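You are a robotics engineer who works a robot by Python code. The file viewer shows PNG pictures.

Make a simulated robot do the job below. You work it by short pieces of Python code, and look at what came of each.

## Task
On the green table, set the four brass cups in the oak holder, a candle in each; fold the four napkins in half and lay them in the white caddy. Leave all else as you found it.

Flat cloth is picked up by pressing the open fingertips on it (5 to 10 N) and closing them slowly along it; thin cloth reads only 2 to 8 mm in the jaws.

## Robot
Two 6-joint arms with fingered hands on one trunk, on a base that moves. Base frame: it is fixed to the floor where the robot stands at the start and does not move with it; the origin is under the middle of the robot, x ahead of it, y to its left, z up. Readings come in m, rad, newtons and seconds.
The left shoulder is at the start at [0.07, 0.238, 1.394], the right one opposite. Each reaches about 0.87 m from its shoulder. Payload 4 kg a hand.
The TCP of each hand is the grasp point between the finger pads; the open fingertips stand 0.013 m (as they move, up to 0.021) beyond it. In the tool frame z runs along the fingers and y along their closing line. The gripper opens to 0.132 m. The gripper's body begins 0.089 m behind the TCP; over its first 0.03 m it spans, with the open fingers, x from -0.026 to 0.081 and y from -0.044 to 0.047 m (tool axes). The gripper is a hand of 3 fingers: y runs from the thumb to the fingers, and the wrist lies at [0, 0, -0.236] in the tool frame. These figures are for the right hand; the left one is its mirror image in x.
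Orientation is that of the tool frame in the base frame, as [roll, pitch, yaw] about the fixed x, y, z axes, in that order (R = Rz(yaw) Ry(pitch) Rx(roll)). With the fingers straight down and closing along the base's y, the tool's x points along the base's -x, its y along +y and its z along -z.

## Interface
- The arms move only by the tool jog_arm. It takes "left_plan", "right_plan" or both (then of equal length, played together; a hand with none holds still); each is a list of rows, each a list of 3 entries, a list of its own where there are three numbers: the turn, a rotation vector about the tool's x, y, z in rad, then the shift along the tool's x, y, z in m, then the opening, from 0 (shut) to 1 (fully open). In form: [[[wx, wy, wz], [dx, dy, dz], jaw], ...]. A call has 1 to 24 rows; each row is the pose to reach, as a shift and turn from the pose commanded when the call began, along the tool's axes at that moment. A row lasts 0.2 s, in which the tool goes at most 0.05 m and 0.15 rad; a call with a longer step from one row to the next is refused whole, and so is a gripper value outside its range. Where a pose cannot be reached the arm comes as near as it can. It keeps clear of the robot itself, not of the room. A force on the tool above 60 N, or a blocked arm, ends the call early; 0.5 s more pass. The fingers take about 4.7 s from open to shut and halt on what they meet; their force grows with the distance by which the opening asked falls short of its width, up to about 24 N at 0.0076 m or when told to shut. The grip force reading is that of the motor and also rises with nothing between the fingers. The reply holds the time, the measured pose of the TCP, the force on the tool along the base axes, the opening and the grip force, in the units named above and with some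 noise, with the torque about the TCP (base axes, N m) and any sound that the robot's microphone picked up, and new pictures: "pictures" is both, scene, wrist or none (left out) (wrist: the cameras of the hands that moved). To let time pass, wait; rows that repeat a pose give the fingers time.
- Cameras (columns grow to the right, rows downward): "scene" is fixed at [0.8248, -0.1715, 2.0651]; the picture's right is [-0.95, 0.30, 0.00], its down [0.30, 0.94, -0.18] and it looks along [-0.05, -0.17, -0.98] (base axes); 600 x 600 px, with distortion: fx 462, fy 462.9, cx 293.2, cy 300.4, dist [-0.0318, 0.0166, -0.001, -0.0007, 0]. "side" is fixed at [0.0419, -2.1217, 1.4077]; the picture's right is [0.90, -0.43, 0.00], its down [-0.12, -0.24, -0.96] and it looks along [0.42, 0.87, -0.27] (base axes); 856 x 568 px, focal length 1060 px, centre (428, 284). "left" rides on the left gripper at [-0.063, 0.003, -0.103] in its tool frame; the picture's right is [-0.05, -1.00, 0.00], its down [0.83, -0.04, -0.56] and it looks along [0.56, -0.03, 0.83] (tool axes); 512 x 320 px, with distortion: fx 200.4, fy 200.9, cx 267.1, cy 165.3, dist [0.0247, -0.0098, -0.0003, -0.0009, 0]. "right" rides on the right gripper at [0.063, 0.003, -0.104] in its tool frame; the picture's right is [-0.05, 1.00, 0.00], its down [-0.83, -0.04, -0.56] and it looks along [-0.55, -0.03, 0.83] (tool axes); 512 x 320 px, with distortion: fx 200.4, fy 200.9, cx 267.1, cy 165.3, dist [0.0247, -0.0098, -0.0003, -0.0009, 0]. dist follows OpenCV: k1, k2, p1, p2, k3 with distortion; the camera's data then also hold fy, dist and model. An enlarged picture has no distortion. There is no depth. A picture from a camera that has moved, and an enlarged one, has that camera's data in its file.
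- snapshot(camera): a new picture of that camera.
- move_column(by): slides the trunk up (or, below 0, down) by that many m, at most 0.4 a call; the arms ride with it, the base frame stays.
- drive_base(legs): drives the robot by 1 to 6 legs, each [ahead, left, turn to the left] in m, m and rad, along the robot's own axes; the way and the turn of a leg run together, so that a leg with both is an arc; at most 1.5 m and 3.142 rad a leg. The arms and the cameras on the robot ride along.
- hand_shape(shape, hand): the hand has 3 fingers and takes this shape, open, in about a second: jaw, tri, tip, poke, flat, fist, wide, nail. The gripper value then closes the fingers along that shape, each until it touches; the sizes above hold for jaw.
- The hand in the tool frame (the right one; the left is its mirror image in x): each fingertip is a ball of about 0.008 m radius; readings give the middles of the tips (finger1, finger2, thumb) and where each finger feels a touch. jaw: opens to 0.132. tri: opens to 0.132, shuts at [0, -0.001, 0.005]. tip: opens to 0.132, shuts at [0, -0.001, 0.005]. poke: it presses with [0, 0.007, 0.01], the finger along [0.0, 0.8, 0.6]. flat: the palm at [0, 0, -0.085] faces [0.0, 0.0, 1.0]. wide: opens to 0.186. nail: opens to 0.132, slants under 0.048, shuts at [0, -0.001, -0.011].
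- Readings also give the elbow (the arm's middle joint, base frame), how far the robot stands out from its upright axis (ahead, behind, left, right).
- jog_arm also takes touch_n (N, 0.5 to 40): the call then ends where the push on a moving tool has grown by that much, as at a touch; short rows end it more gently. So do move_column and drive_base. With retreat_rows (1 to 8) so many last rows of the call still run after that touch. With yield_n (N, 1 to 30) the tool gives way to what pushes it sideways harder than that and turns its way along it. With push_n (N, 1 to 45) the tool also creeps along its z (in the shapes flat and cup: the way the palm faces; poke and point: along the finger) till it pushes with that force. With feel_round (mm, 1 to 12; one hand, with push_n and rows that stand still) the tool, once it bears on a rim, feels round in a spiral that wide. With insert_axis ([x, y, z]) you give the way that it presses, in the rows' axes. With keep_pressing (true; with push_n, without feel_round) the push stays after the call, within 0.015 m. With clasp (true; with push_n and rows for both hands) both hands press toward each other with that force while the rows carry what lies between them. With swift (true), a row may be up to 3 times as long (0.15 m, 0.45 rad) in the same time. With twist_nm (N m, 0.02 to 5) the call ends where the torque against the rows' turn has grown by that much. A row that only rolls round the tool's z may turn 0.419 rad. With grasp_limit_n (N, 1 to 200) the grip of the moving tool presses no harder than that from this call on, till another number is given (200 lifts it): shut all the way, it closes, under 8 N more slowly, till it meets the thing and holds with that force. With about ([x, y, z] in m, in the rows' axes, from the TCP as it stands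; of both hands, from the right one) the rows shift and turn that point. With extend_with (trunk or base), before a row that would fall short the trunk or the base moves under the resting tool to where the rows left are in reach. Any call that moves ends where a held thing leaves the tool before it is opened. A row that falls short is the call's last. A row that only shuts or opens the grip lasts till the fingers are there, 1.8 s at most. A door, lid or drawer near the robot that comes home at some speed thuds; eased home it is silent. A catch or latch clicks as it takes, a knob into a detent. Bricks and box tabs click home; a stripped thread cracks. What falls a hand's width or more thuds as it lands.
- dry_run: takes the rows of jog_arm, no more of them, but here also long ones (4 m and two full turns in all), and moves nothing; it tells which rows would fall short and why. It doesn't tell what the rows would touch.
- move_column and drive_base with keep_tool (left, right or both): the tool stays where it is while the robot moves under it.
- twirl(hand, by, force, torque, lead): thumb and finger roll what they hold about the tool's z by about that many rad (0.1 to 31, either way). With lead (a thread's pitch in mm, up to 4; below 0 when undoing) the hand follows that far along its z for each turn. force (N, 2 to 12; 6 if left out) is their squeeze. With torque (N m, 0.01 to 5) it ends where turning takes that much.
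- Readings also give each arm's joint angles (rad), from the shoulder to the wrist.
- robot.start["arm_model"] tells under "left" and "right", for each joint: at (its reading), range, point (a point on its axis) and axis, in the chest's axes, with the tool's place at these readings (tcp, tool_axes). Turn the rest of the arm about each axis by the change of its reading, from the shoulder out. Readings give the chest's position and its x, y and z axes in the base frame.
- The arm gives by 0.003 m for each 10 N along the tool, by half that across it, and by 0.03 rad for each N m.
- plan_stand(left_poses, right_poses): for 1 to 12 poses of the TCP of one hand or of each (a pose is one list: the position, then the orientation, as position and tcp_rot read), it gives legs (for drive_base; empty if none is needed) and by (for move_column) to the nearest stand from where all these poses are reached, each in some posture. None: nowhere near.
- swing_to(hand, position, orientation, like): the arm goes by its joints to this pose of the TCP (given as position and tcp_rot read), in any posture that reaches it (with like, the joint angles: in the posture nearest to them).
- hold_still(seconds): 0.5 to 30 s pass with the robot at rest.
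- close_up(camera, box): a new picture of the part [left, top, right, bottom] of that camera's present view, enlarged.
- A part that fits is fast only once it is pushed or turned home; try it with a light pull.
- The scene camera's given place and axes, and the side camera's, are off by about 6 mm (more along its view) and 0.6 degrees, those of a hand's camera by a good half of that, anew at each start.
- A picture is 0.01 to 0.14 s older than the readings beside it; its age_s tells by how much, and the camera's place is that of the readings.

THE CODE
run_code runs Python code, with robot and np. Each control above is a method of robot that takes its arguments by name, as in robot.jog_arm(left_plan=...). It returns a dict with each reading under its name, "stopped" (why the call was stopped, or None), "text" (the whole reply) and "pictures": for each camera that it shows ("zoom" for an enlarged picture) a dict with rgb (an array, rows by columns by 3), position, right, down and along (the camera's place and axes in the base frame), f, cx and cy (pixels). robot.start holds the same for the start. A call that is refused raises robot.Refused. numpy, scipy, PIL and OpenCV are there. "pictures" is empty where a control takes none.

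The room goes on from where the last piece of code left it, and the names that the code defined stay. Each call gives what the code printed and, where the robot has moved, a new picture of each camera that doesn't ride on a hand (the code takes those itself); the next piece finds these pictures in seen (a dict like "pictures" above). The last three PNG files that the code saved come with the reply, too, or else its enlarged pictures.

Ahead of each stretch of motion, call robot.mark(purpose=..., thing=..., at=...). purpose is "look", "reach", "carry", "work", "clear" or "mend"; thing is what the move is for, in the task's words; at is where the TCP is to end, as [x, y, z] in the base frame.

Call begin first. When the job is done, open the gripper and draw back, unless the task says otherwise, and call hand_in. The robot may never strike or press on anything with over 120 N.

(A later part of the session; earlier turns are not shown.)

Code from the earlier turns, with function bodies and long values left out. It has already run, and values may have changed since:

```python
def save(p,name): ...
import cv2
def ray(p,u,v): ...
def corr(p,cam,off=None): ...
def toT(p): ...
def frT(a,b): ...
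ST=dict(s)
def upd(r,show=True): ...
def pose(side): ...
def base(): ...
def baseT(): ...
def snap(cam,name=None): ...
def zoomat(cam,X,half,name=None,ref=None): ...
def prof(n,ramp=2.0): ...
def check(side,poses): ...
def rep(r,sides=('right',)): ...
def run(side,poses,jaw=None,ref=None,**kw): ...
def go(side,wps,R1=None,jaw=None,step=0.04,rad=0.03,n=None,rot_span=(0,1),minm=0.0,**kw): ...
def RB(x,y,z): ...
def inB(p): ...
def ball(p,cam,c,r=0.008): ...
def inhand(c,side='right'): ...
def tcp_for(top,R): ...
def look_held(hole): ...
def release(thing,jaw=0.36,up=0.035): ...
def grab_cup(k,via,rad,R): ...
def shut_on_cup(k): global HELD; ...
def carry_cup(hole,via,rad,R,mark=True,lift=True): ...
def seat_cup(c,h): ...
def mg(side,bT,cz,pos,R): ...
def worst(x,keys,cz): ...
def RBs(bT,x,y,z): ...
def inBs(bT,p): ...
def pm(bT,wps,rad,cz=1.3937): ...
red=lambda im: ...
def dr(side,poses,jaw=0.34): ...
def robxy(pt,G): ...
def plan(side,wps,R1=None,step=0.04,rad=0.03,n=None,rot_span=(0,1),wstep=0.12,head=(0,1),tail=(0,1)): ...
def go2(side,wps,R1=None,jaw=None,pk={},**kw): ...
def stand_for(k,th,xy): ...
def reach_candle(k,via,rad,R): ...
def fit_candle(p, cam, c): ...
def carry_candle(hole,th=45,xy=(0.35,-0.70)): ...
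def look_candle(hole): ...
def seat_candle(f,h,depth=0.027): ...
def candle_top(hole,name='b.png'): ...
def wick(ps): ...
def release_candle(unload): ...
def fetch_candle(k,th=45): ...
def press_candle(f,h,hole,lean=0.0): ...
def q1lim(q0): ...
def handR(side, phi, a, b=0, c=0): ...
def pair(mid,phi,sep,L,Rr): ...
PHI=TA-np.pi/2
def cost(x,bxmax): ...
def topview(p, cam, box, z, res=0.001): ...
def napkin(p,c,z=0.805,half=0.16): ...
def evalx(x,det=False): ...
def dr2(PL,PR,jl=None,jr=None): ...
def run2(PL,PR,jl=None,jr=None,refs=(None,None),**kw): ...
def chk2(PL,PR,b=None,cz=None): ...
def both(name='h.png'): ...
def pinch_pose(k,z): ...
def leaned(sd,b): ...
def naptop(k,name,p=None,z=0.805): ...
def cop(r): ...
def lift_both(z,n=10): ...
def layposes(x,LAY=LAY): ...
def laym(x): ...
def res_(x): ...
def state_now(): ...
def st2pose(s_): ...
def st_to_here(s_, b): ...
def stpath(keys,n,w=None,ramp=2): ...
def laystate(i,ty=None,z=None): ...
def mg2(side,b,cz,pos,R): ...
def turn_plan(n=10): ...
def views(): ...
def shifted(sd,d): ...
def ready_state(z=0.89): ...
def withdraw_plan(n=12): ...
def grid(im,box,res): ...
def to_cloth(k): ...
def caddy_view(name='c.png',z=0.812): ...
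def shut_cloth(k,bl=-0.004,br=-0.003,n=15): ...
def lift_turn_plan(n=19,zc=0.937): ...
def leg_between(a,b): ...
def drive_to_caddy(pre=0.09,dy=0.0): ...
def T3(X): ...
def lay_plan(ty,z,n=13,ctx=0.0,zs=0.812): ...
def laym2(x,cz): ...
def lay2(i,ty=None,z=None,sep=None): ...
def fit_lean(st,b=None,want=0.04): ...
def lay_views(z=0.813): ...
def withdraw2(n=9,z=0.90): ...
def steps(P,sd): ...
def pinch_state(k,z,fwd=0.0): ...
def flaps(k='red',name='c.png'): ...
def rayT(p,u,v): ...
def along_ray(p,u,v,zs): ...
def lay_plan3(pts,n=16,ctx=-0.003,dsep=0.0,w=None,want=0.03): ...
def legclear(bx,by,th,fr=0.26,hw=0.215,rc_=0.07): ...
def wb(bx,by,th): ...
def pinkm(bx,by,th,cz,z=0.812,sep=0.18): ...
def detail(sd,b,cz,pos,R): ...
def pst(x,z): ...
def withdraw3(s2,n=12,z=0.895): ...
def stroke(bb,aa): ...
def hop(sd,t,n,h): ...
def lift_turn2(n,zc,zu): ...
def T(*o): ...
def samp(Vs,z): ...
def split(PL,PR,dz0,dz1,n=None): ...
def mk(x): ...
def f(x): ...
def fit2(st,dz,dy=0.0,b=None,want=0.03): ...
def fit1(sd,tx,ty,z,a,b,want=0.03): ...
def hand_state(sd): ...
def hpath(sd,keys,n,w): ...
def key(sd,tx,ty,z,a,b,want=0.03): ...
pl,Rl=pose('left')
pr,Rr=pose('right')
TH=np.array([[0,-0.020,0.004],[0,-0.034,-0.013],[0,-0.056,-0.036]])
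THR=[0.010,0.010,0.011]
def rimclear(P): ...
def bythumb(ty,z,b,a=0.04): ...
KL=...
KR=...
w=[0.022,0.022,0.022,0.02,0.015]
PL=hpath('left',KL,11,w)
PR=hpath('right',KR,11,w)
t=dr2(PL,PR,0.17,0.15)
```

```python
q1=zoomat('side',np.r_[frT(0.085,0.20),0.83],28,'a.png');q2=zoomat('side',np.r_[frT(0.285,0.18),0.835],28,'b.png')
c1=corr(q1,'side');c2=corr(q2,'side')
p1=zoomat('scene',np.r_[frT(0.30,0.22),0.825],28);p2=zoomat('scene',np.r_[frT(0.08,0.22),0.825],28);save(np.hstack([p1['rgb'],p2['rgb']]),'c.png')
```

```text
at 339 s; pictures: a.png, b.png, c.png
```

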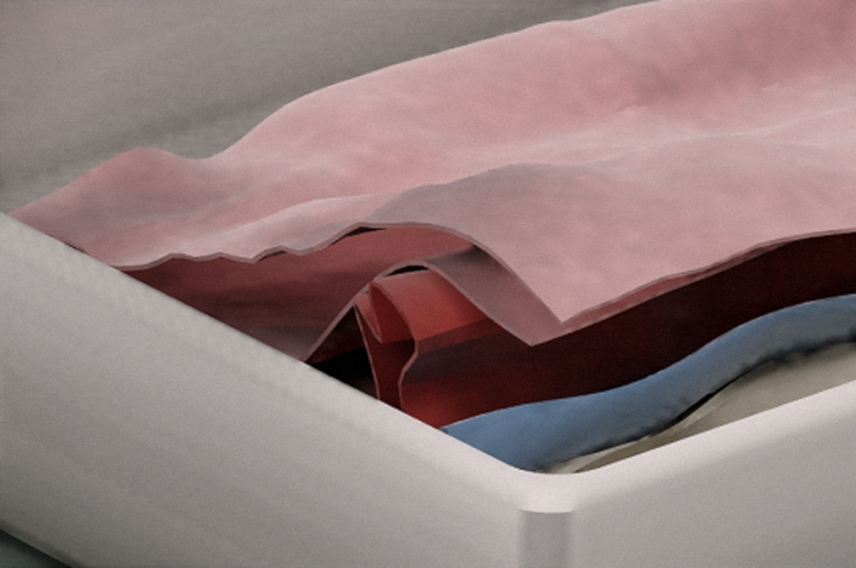

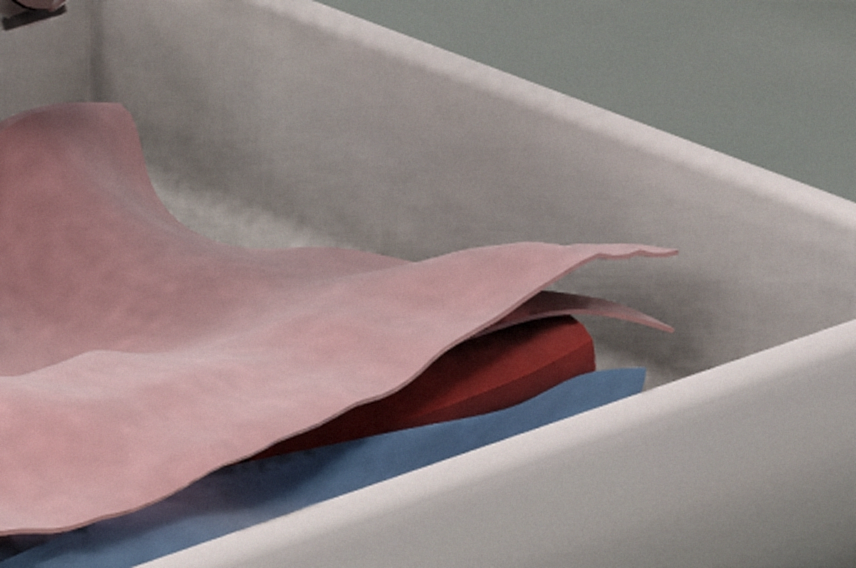

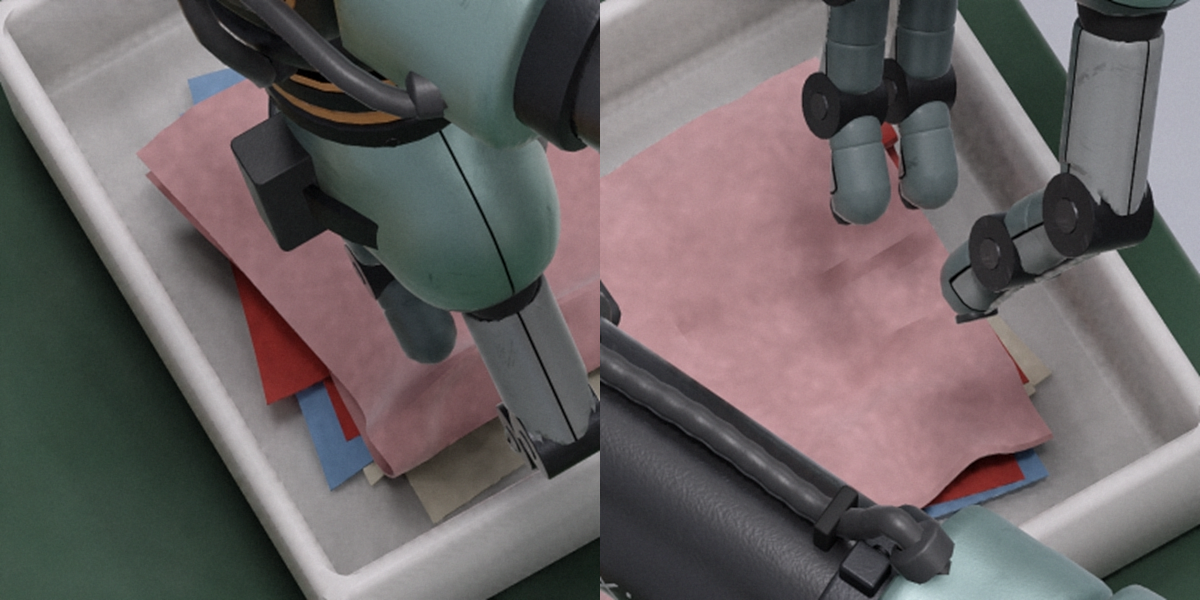

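```python
s1_=corr(p1,'scene');s2_=corr(p2,'scene')
def at_tx(p,u,v,tx):
    o,d=ray(p,u,v);a=toT(o);b=toT(o+d)-a;k=(tx-a[0])/b[0];X=o+d*k;return np.r_[toT(X),X[2]].round(3)
for tx in (0.06,0.068): print('red R fold',at_tx(c1,402,400,tx),at_tx(c1,415,345,tx),at_tx(c1,360,295,tx))
for tx in (0.29,0.30): print('red L fold',at_tx(c2,595,355,tx),at_tx(c2,572,318,tx),'blue',at_tx(c2,644,370,tx))
print('pink L up',T((c2,678,251),(s1_,137,155)),'pink L low',T((c2,674,330),(s1_,146,174)),'pink fold L',T((c2,125,104),(s1_,385,476)))
for nme,uv,z in (('red up L',(267,404),0.82),('red low L',(347,441),0.816),('blue up L',(331,490),0.813),('cream a',(370,484),0.81),('cream b',(432,522),0.808),('blue fold L',(188,78),0.825)): print(nme,along_ray(s1_,*uv,[z]))
for nme,uv,z in (('red low R',(427,385),0.815),('cream',(452,372),0.81),('blue R',(446,477),0.813),('red up R',(424,474),0.818),('pink fold R',(451,439),0.828)): print(nme,along_ray(s2_,*uv,[z]))
print('pink R',at_tx(c1,562,322,0.078),at_tx(c1,532,345,0.075))
```

```text
red R fold [0.06  0.176 0.829] [0.06  0.173 0.837] [0.06  0.185 0.841]
red R fold [0.068 0.186 0.823] [0.068 0.183 0.832] [0.068 0.195 0.835]
red L fold [0.29  0.152 0.832] [0.29  0.157 0.836] blue [0.29  0.143 0.833]
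red L fold [0.3   0.162 0.826] [0.3   0.167 0.831] blue [0.3   0.152 0.827]
pink L up (array([0.3185, 0.1637, 0.8374]), array([0.0003, 0.0003])) pink L low (array([0.3178, 0.1631, 0.8254]), array([0.0001, 0.0001])) pink fold L (array([0.3076, 0.2738, 0.8305]), array([0.0032, 0.0032]))
red up L [[0.321, 0.236, 0.82]]
red low L [[0.308, 0.255, 0.816]]
blue up L [[0.318, 0.264, 0.813]]
cream a [[0.308, 0.266, 0.81]]
cream b [[0.298, 0.283, 0.808]]
blue fold L [[0.294, 0.144, 0.825]]
red low R [[0.061, 0.253, 0.815]]
cream [[0.052, 0.251, 0.81]]
blue R [[0.07, 0.279, 0.813]]
red up R [[0.076, 0.277, 0.818]]
pink fold R [[0.068, 0.277, 0.828]]
pink R [0.078 0.164 0.839] [0.075 0.167 0.835]
at 339 s; pictures: none, as the robot has not moved
```

```python
KL=[key('left',0.268,0.283,0.92,0.05,0.0),key('left',0.268,0.28,0.985,0.08,-0.08)]
KR=[key('right',0.087,0.245,0.945,0.47,0.12),key('right',0.09,0.238,0.985,0.48,0.12)]
PL=hpath('left',KL,8,[1,1.1]);PR=hpath('right',KR,8,[1,1.1]);chk2(PL,PR);t=dr2(PL,PR,1,1);print(t.split('\n')[0]);assert 'every row' in t
b=base();fw=np.array([np.cos(b[2]),np.sin(b[2]),0])
robot.mark(purpose='clear',thing='napkin',at=[*map(float,(PL[-1][0]+PR[-1][0])/2-0.3*fw)])
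r=run2(PL,PR,1.0,1.0)
r=upd(robot.drive_base(legs=[[-0.3,0,0]]));print(r['stopped'],baseT());rep(r,('left','right'))
caddy_view('c.png',0.825)
a=zoomat('side',np.r_[frT(0.545,0.2),0.88],80);b_=zoomat('scene',np.r_[frT(0.545,0.2),0.86],75)
save(np.hstack([a['rgb'],cv2.resize(b_['rgb'],(568,568))]),'a.png')
save(np.hstack([robot.start['pictures']['scene']['rgb'],snap('scene')['rgb']]),'b.png')
```

```text
left [0.1  0.09 0.08 0.08 0.06 0.03 0.02 0.02]
right [0.04 0.04 0.04 0.03 0.02 0.02 0.03 0.03]
every row is in reach
left t 340.6 stop None pos [0.7925, -0.7932, 0.9851] rot [2.946, 0.007, 0.225] F [0.1, 0.1, -0.2] w 0.1319 gf 0.0
right t 340.6 stop None pos [0.6295, -0.875, 0.9844] rot [-3.058, -0.588, 0.232] F [0.4, -0.6, 0.0] w 0.1315 gf 0.0
    {"left joints allow a turn about the tool's z of": [2.443, -3.491], "right joints allow a turn about the tool's z of": [2.094, -3.84]}
None [ -0.3646   0.9861 -53.1391]
left t 342.5 stop None pos [0.559, -0.5975, 0.986] rot [2.946, 0.005, 0.225] F [-0.4, 0.7, 0.0] w 0.1319 gf 0.1
right t 342.5 stop None pos [0.3954, -0.6793, 0.9853] rot [-3.06, -0.59, 0.23] F [0.3, -0.1, 0.2] w 0.1315 gf 0.0
at 342 s; pictures: scene, side, c.png, a.png, b.png
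```

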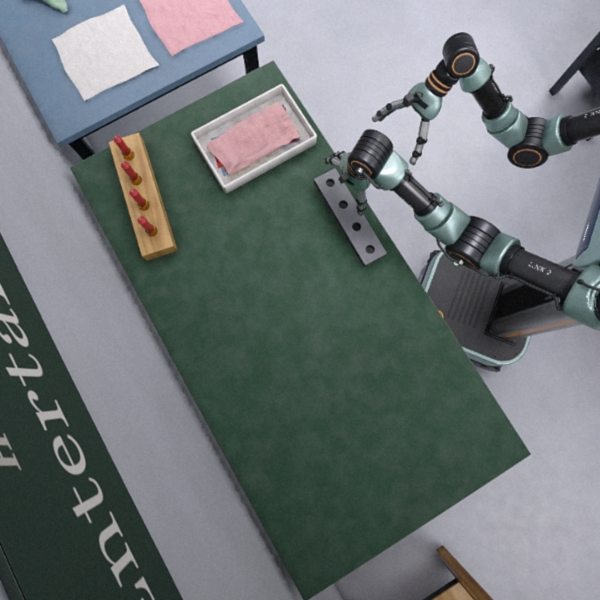

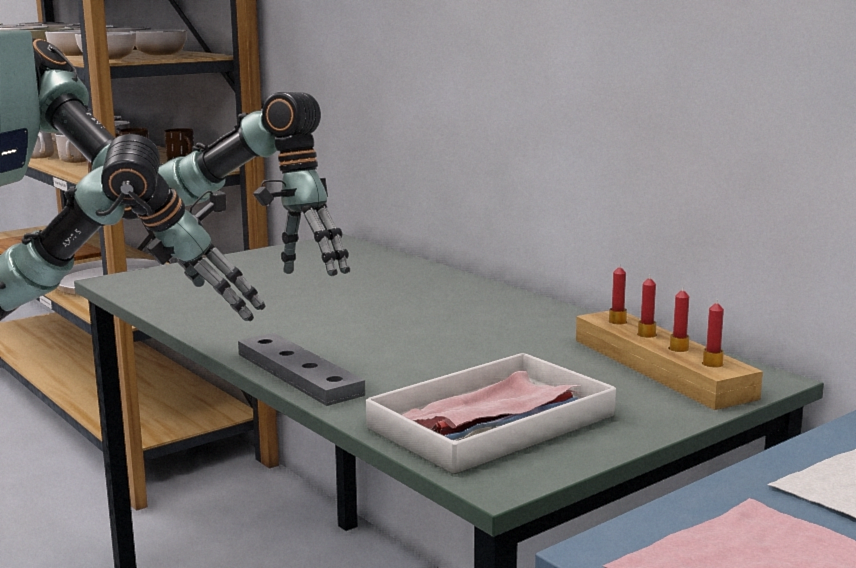

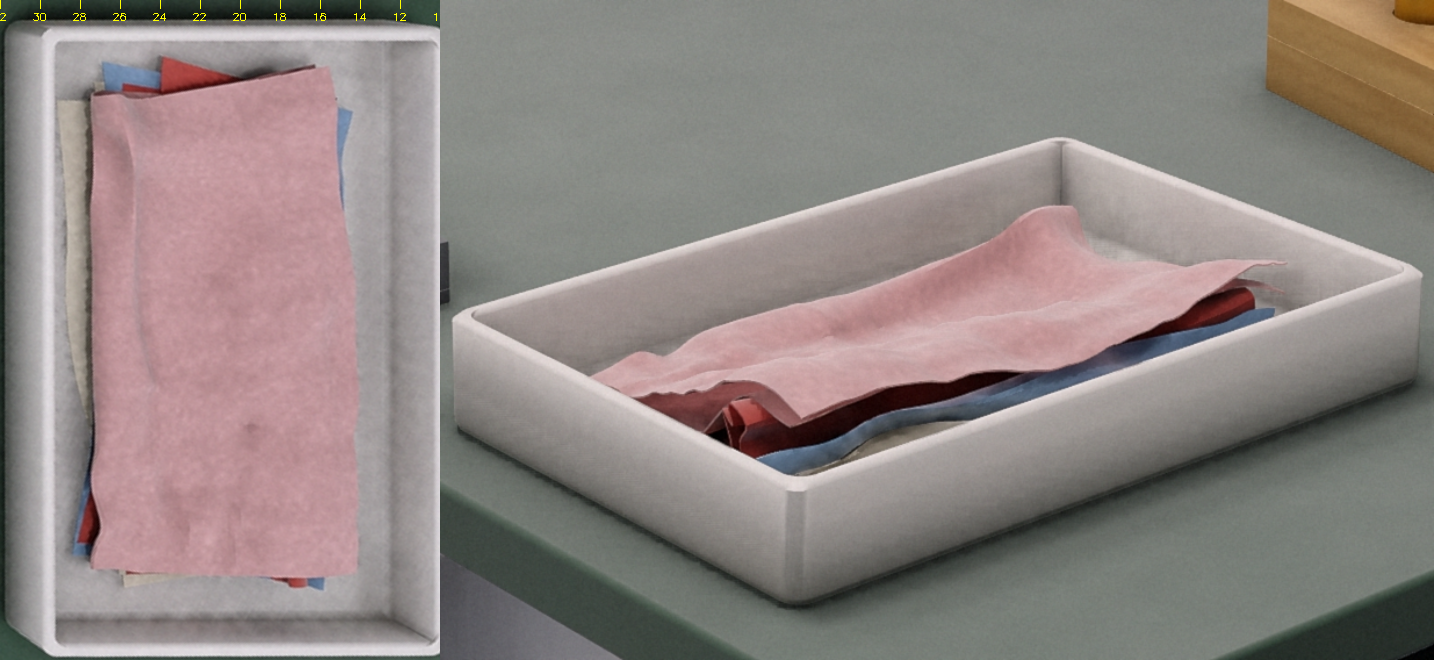

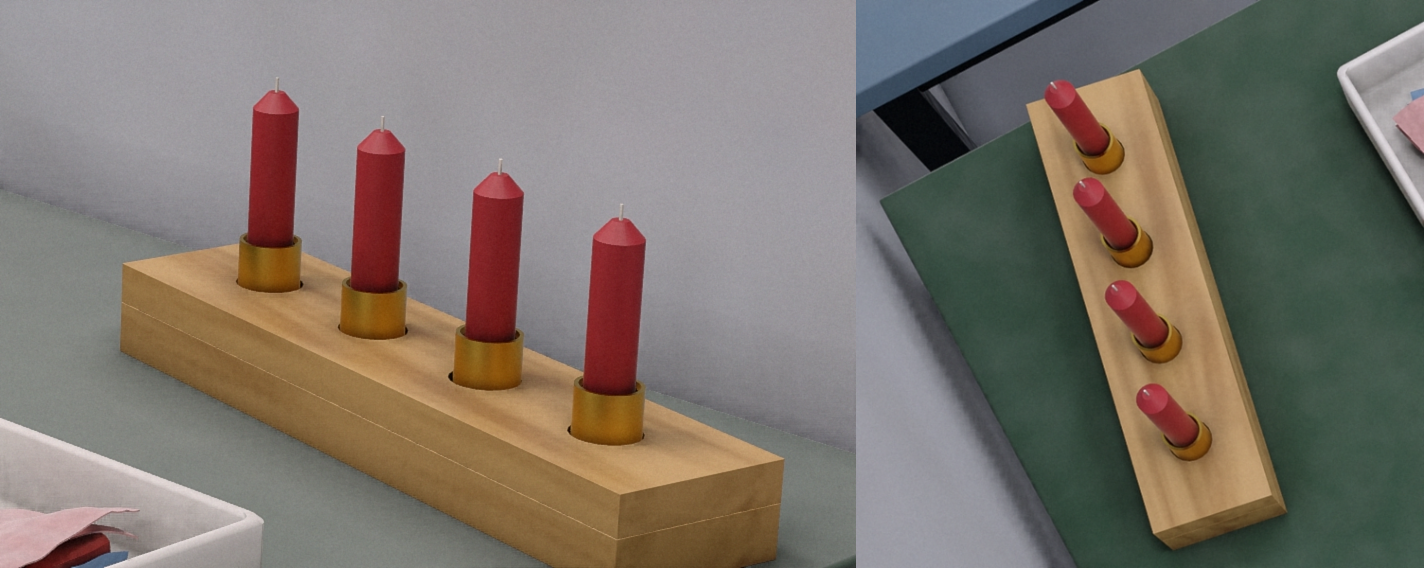

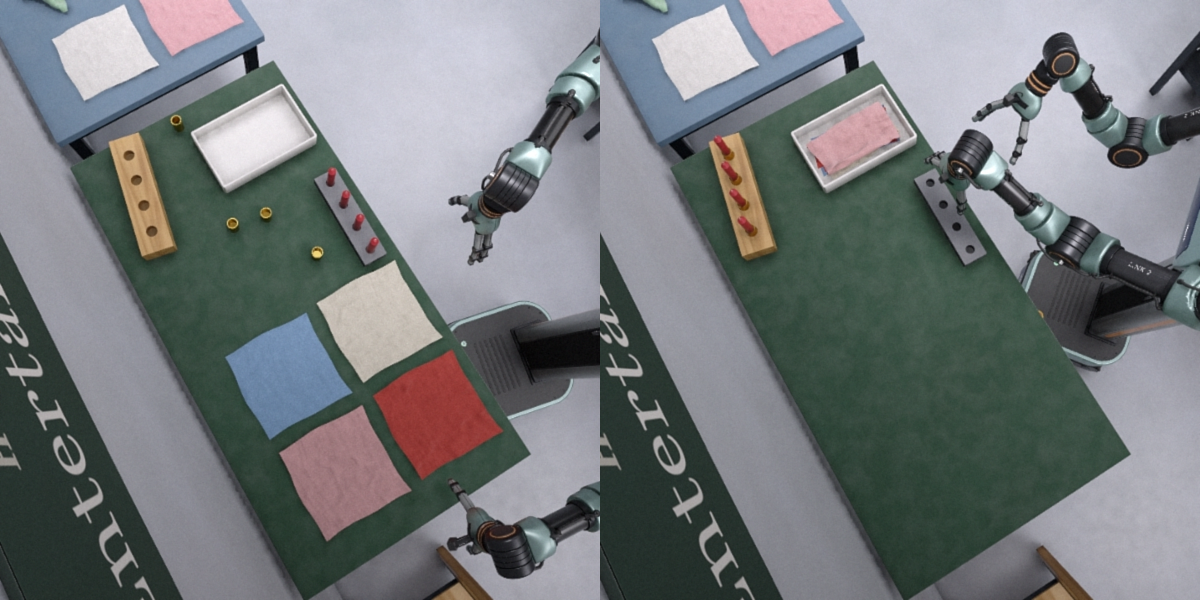

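Request:
hand_in()

```text
Handed in.
```

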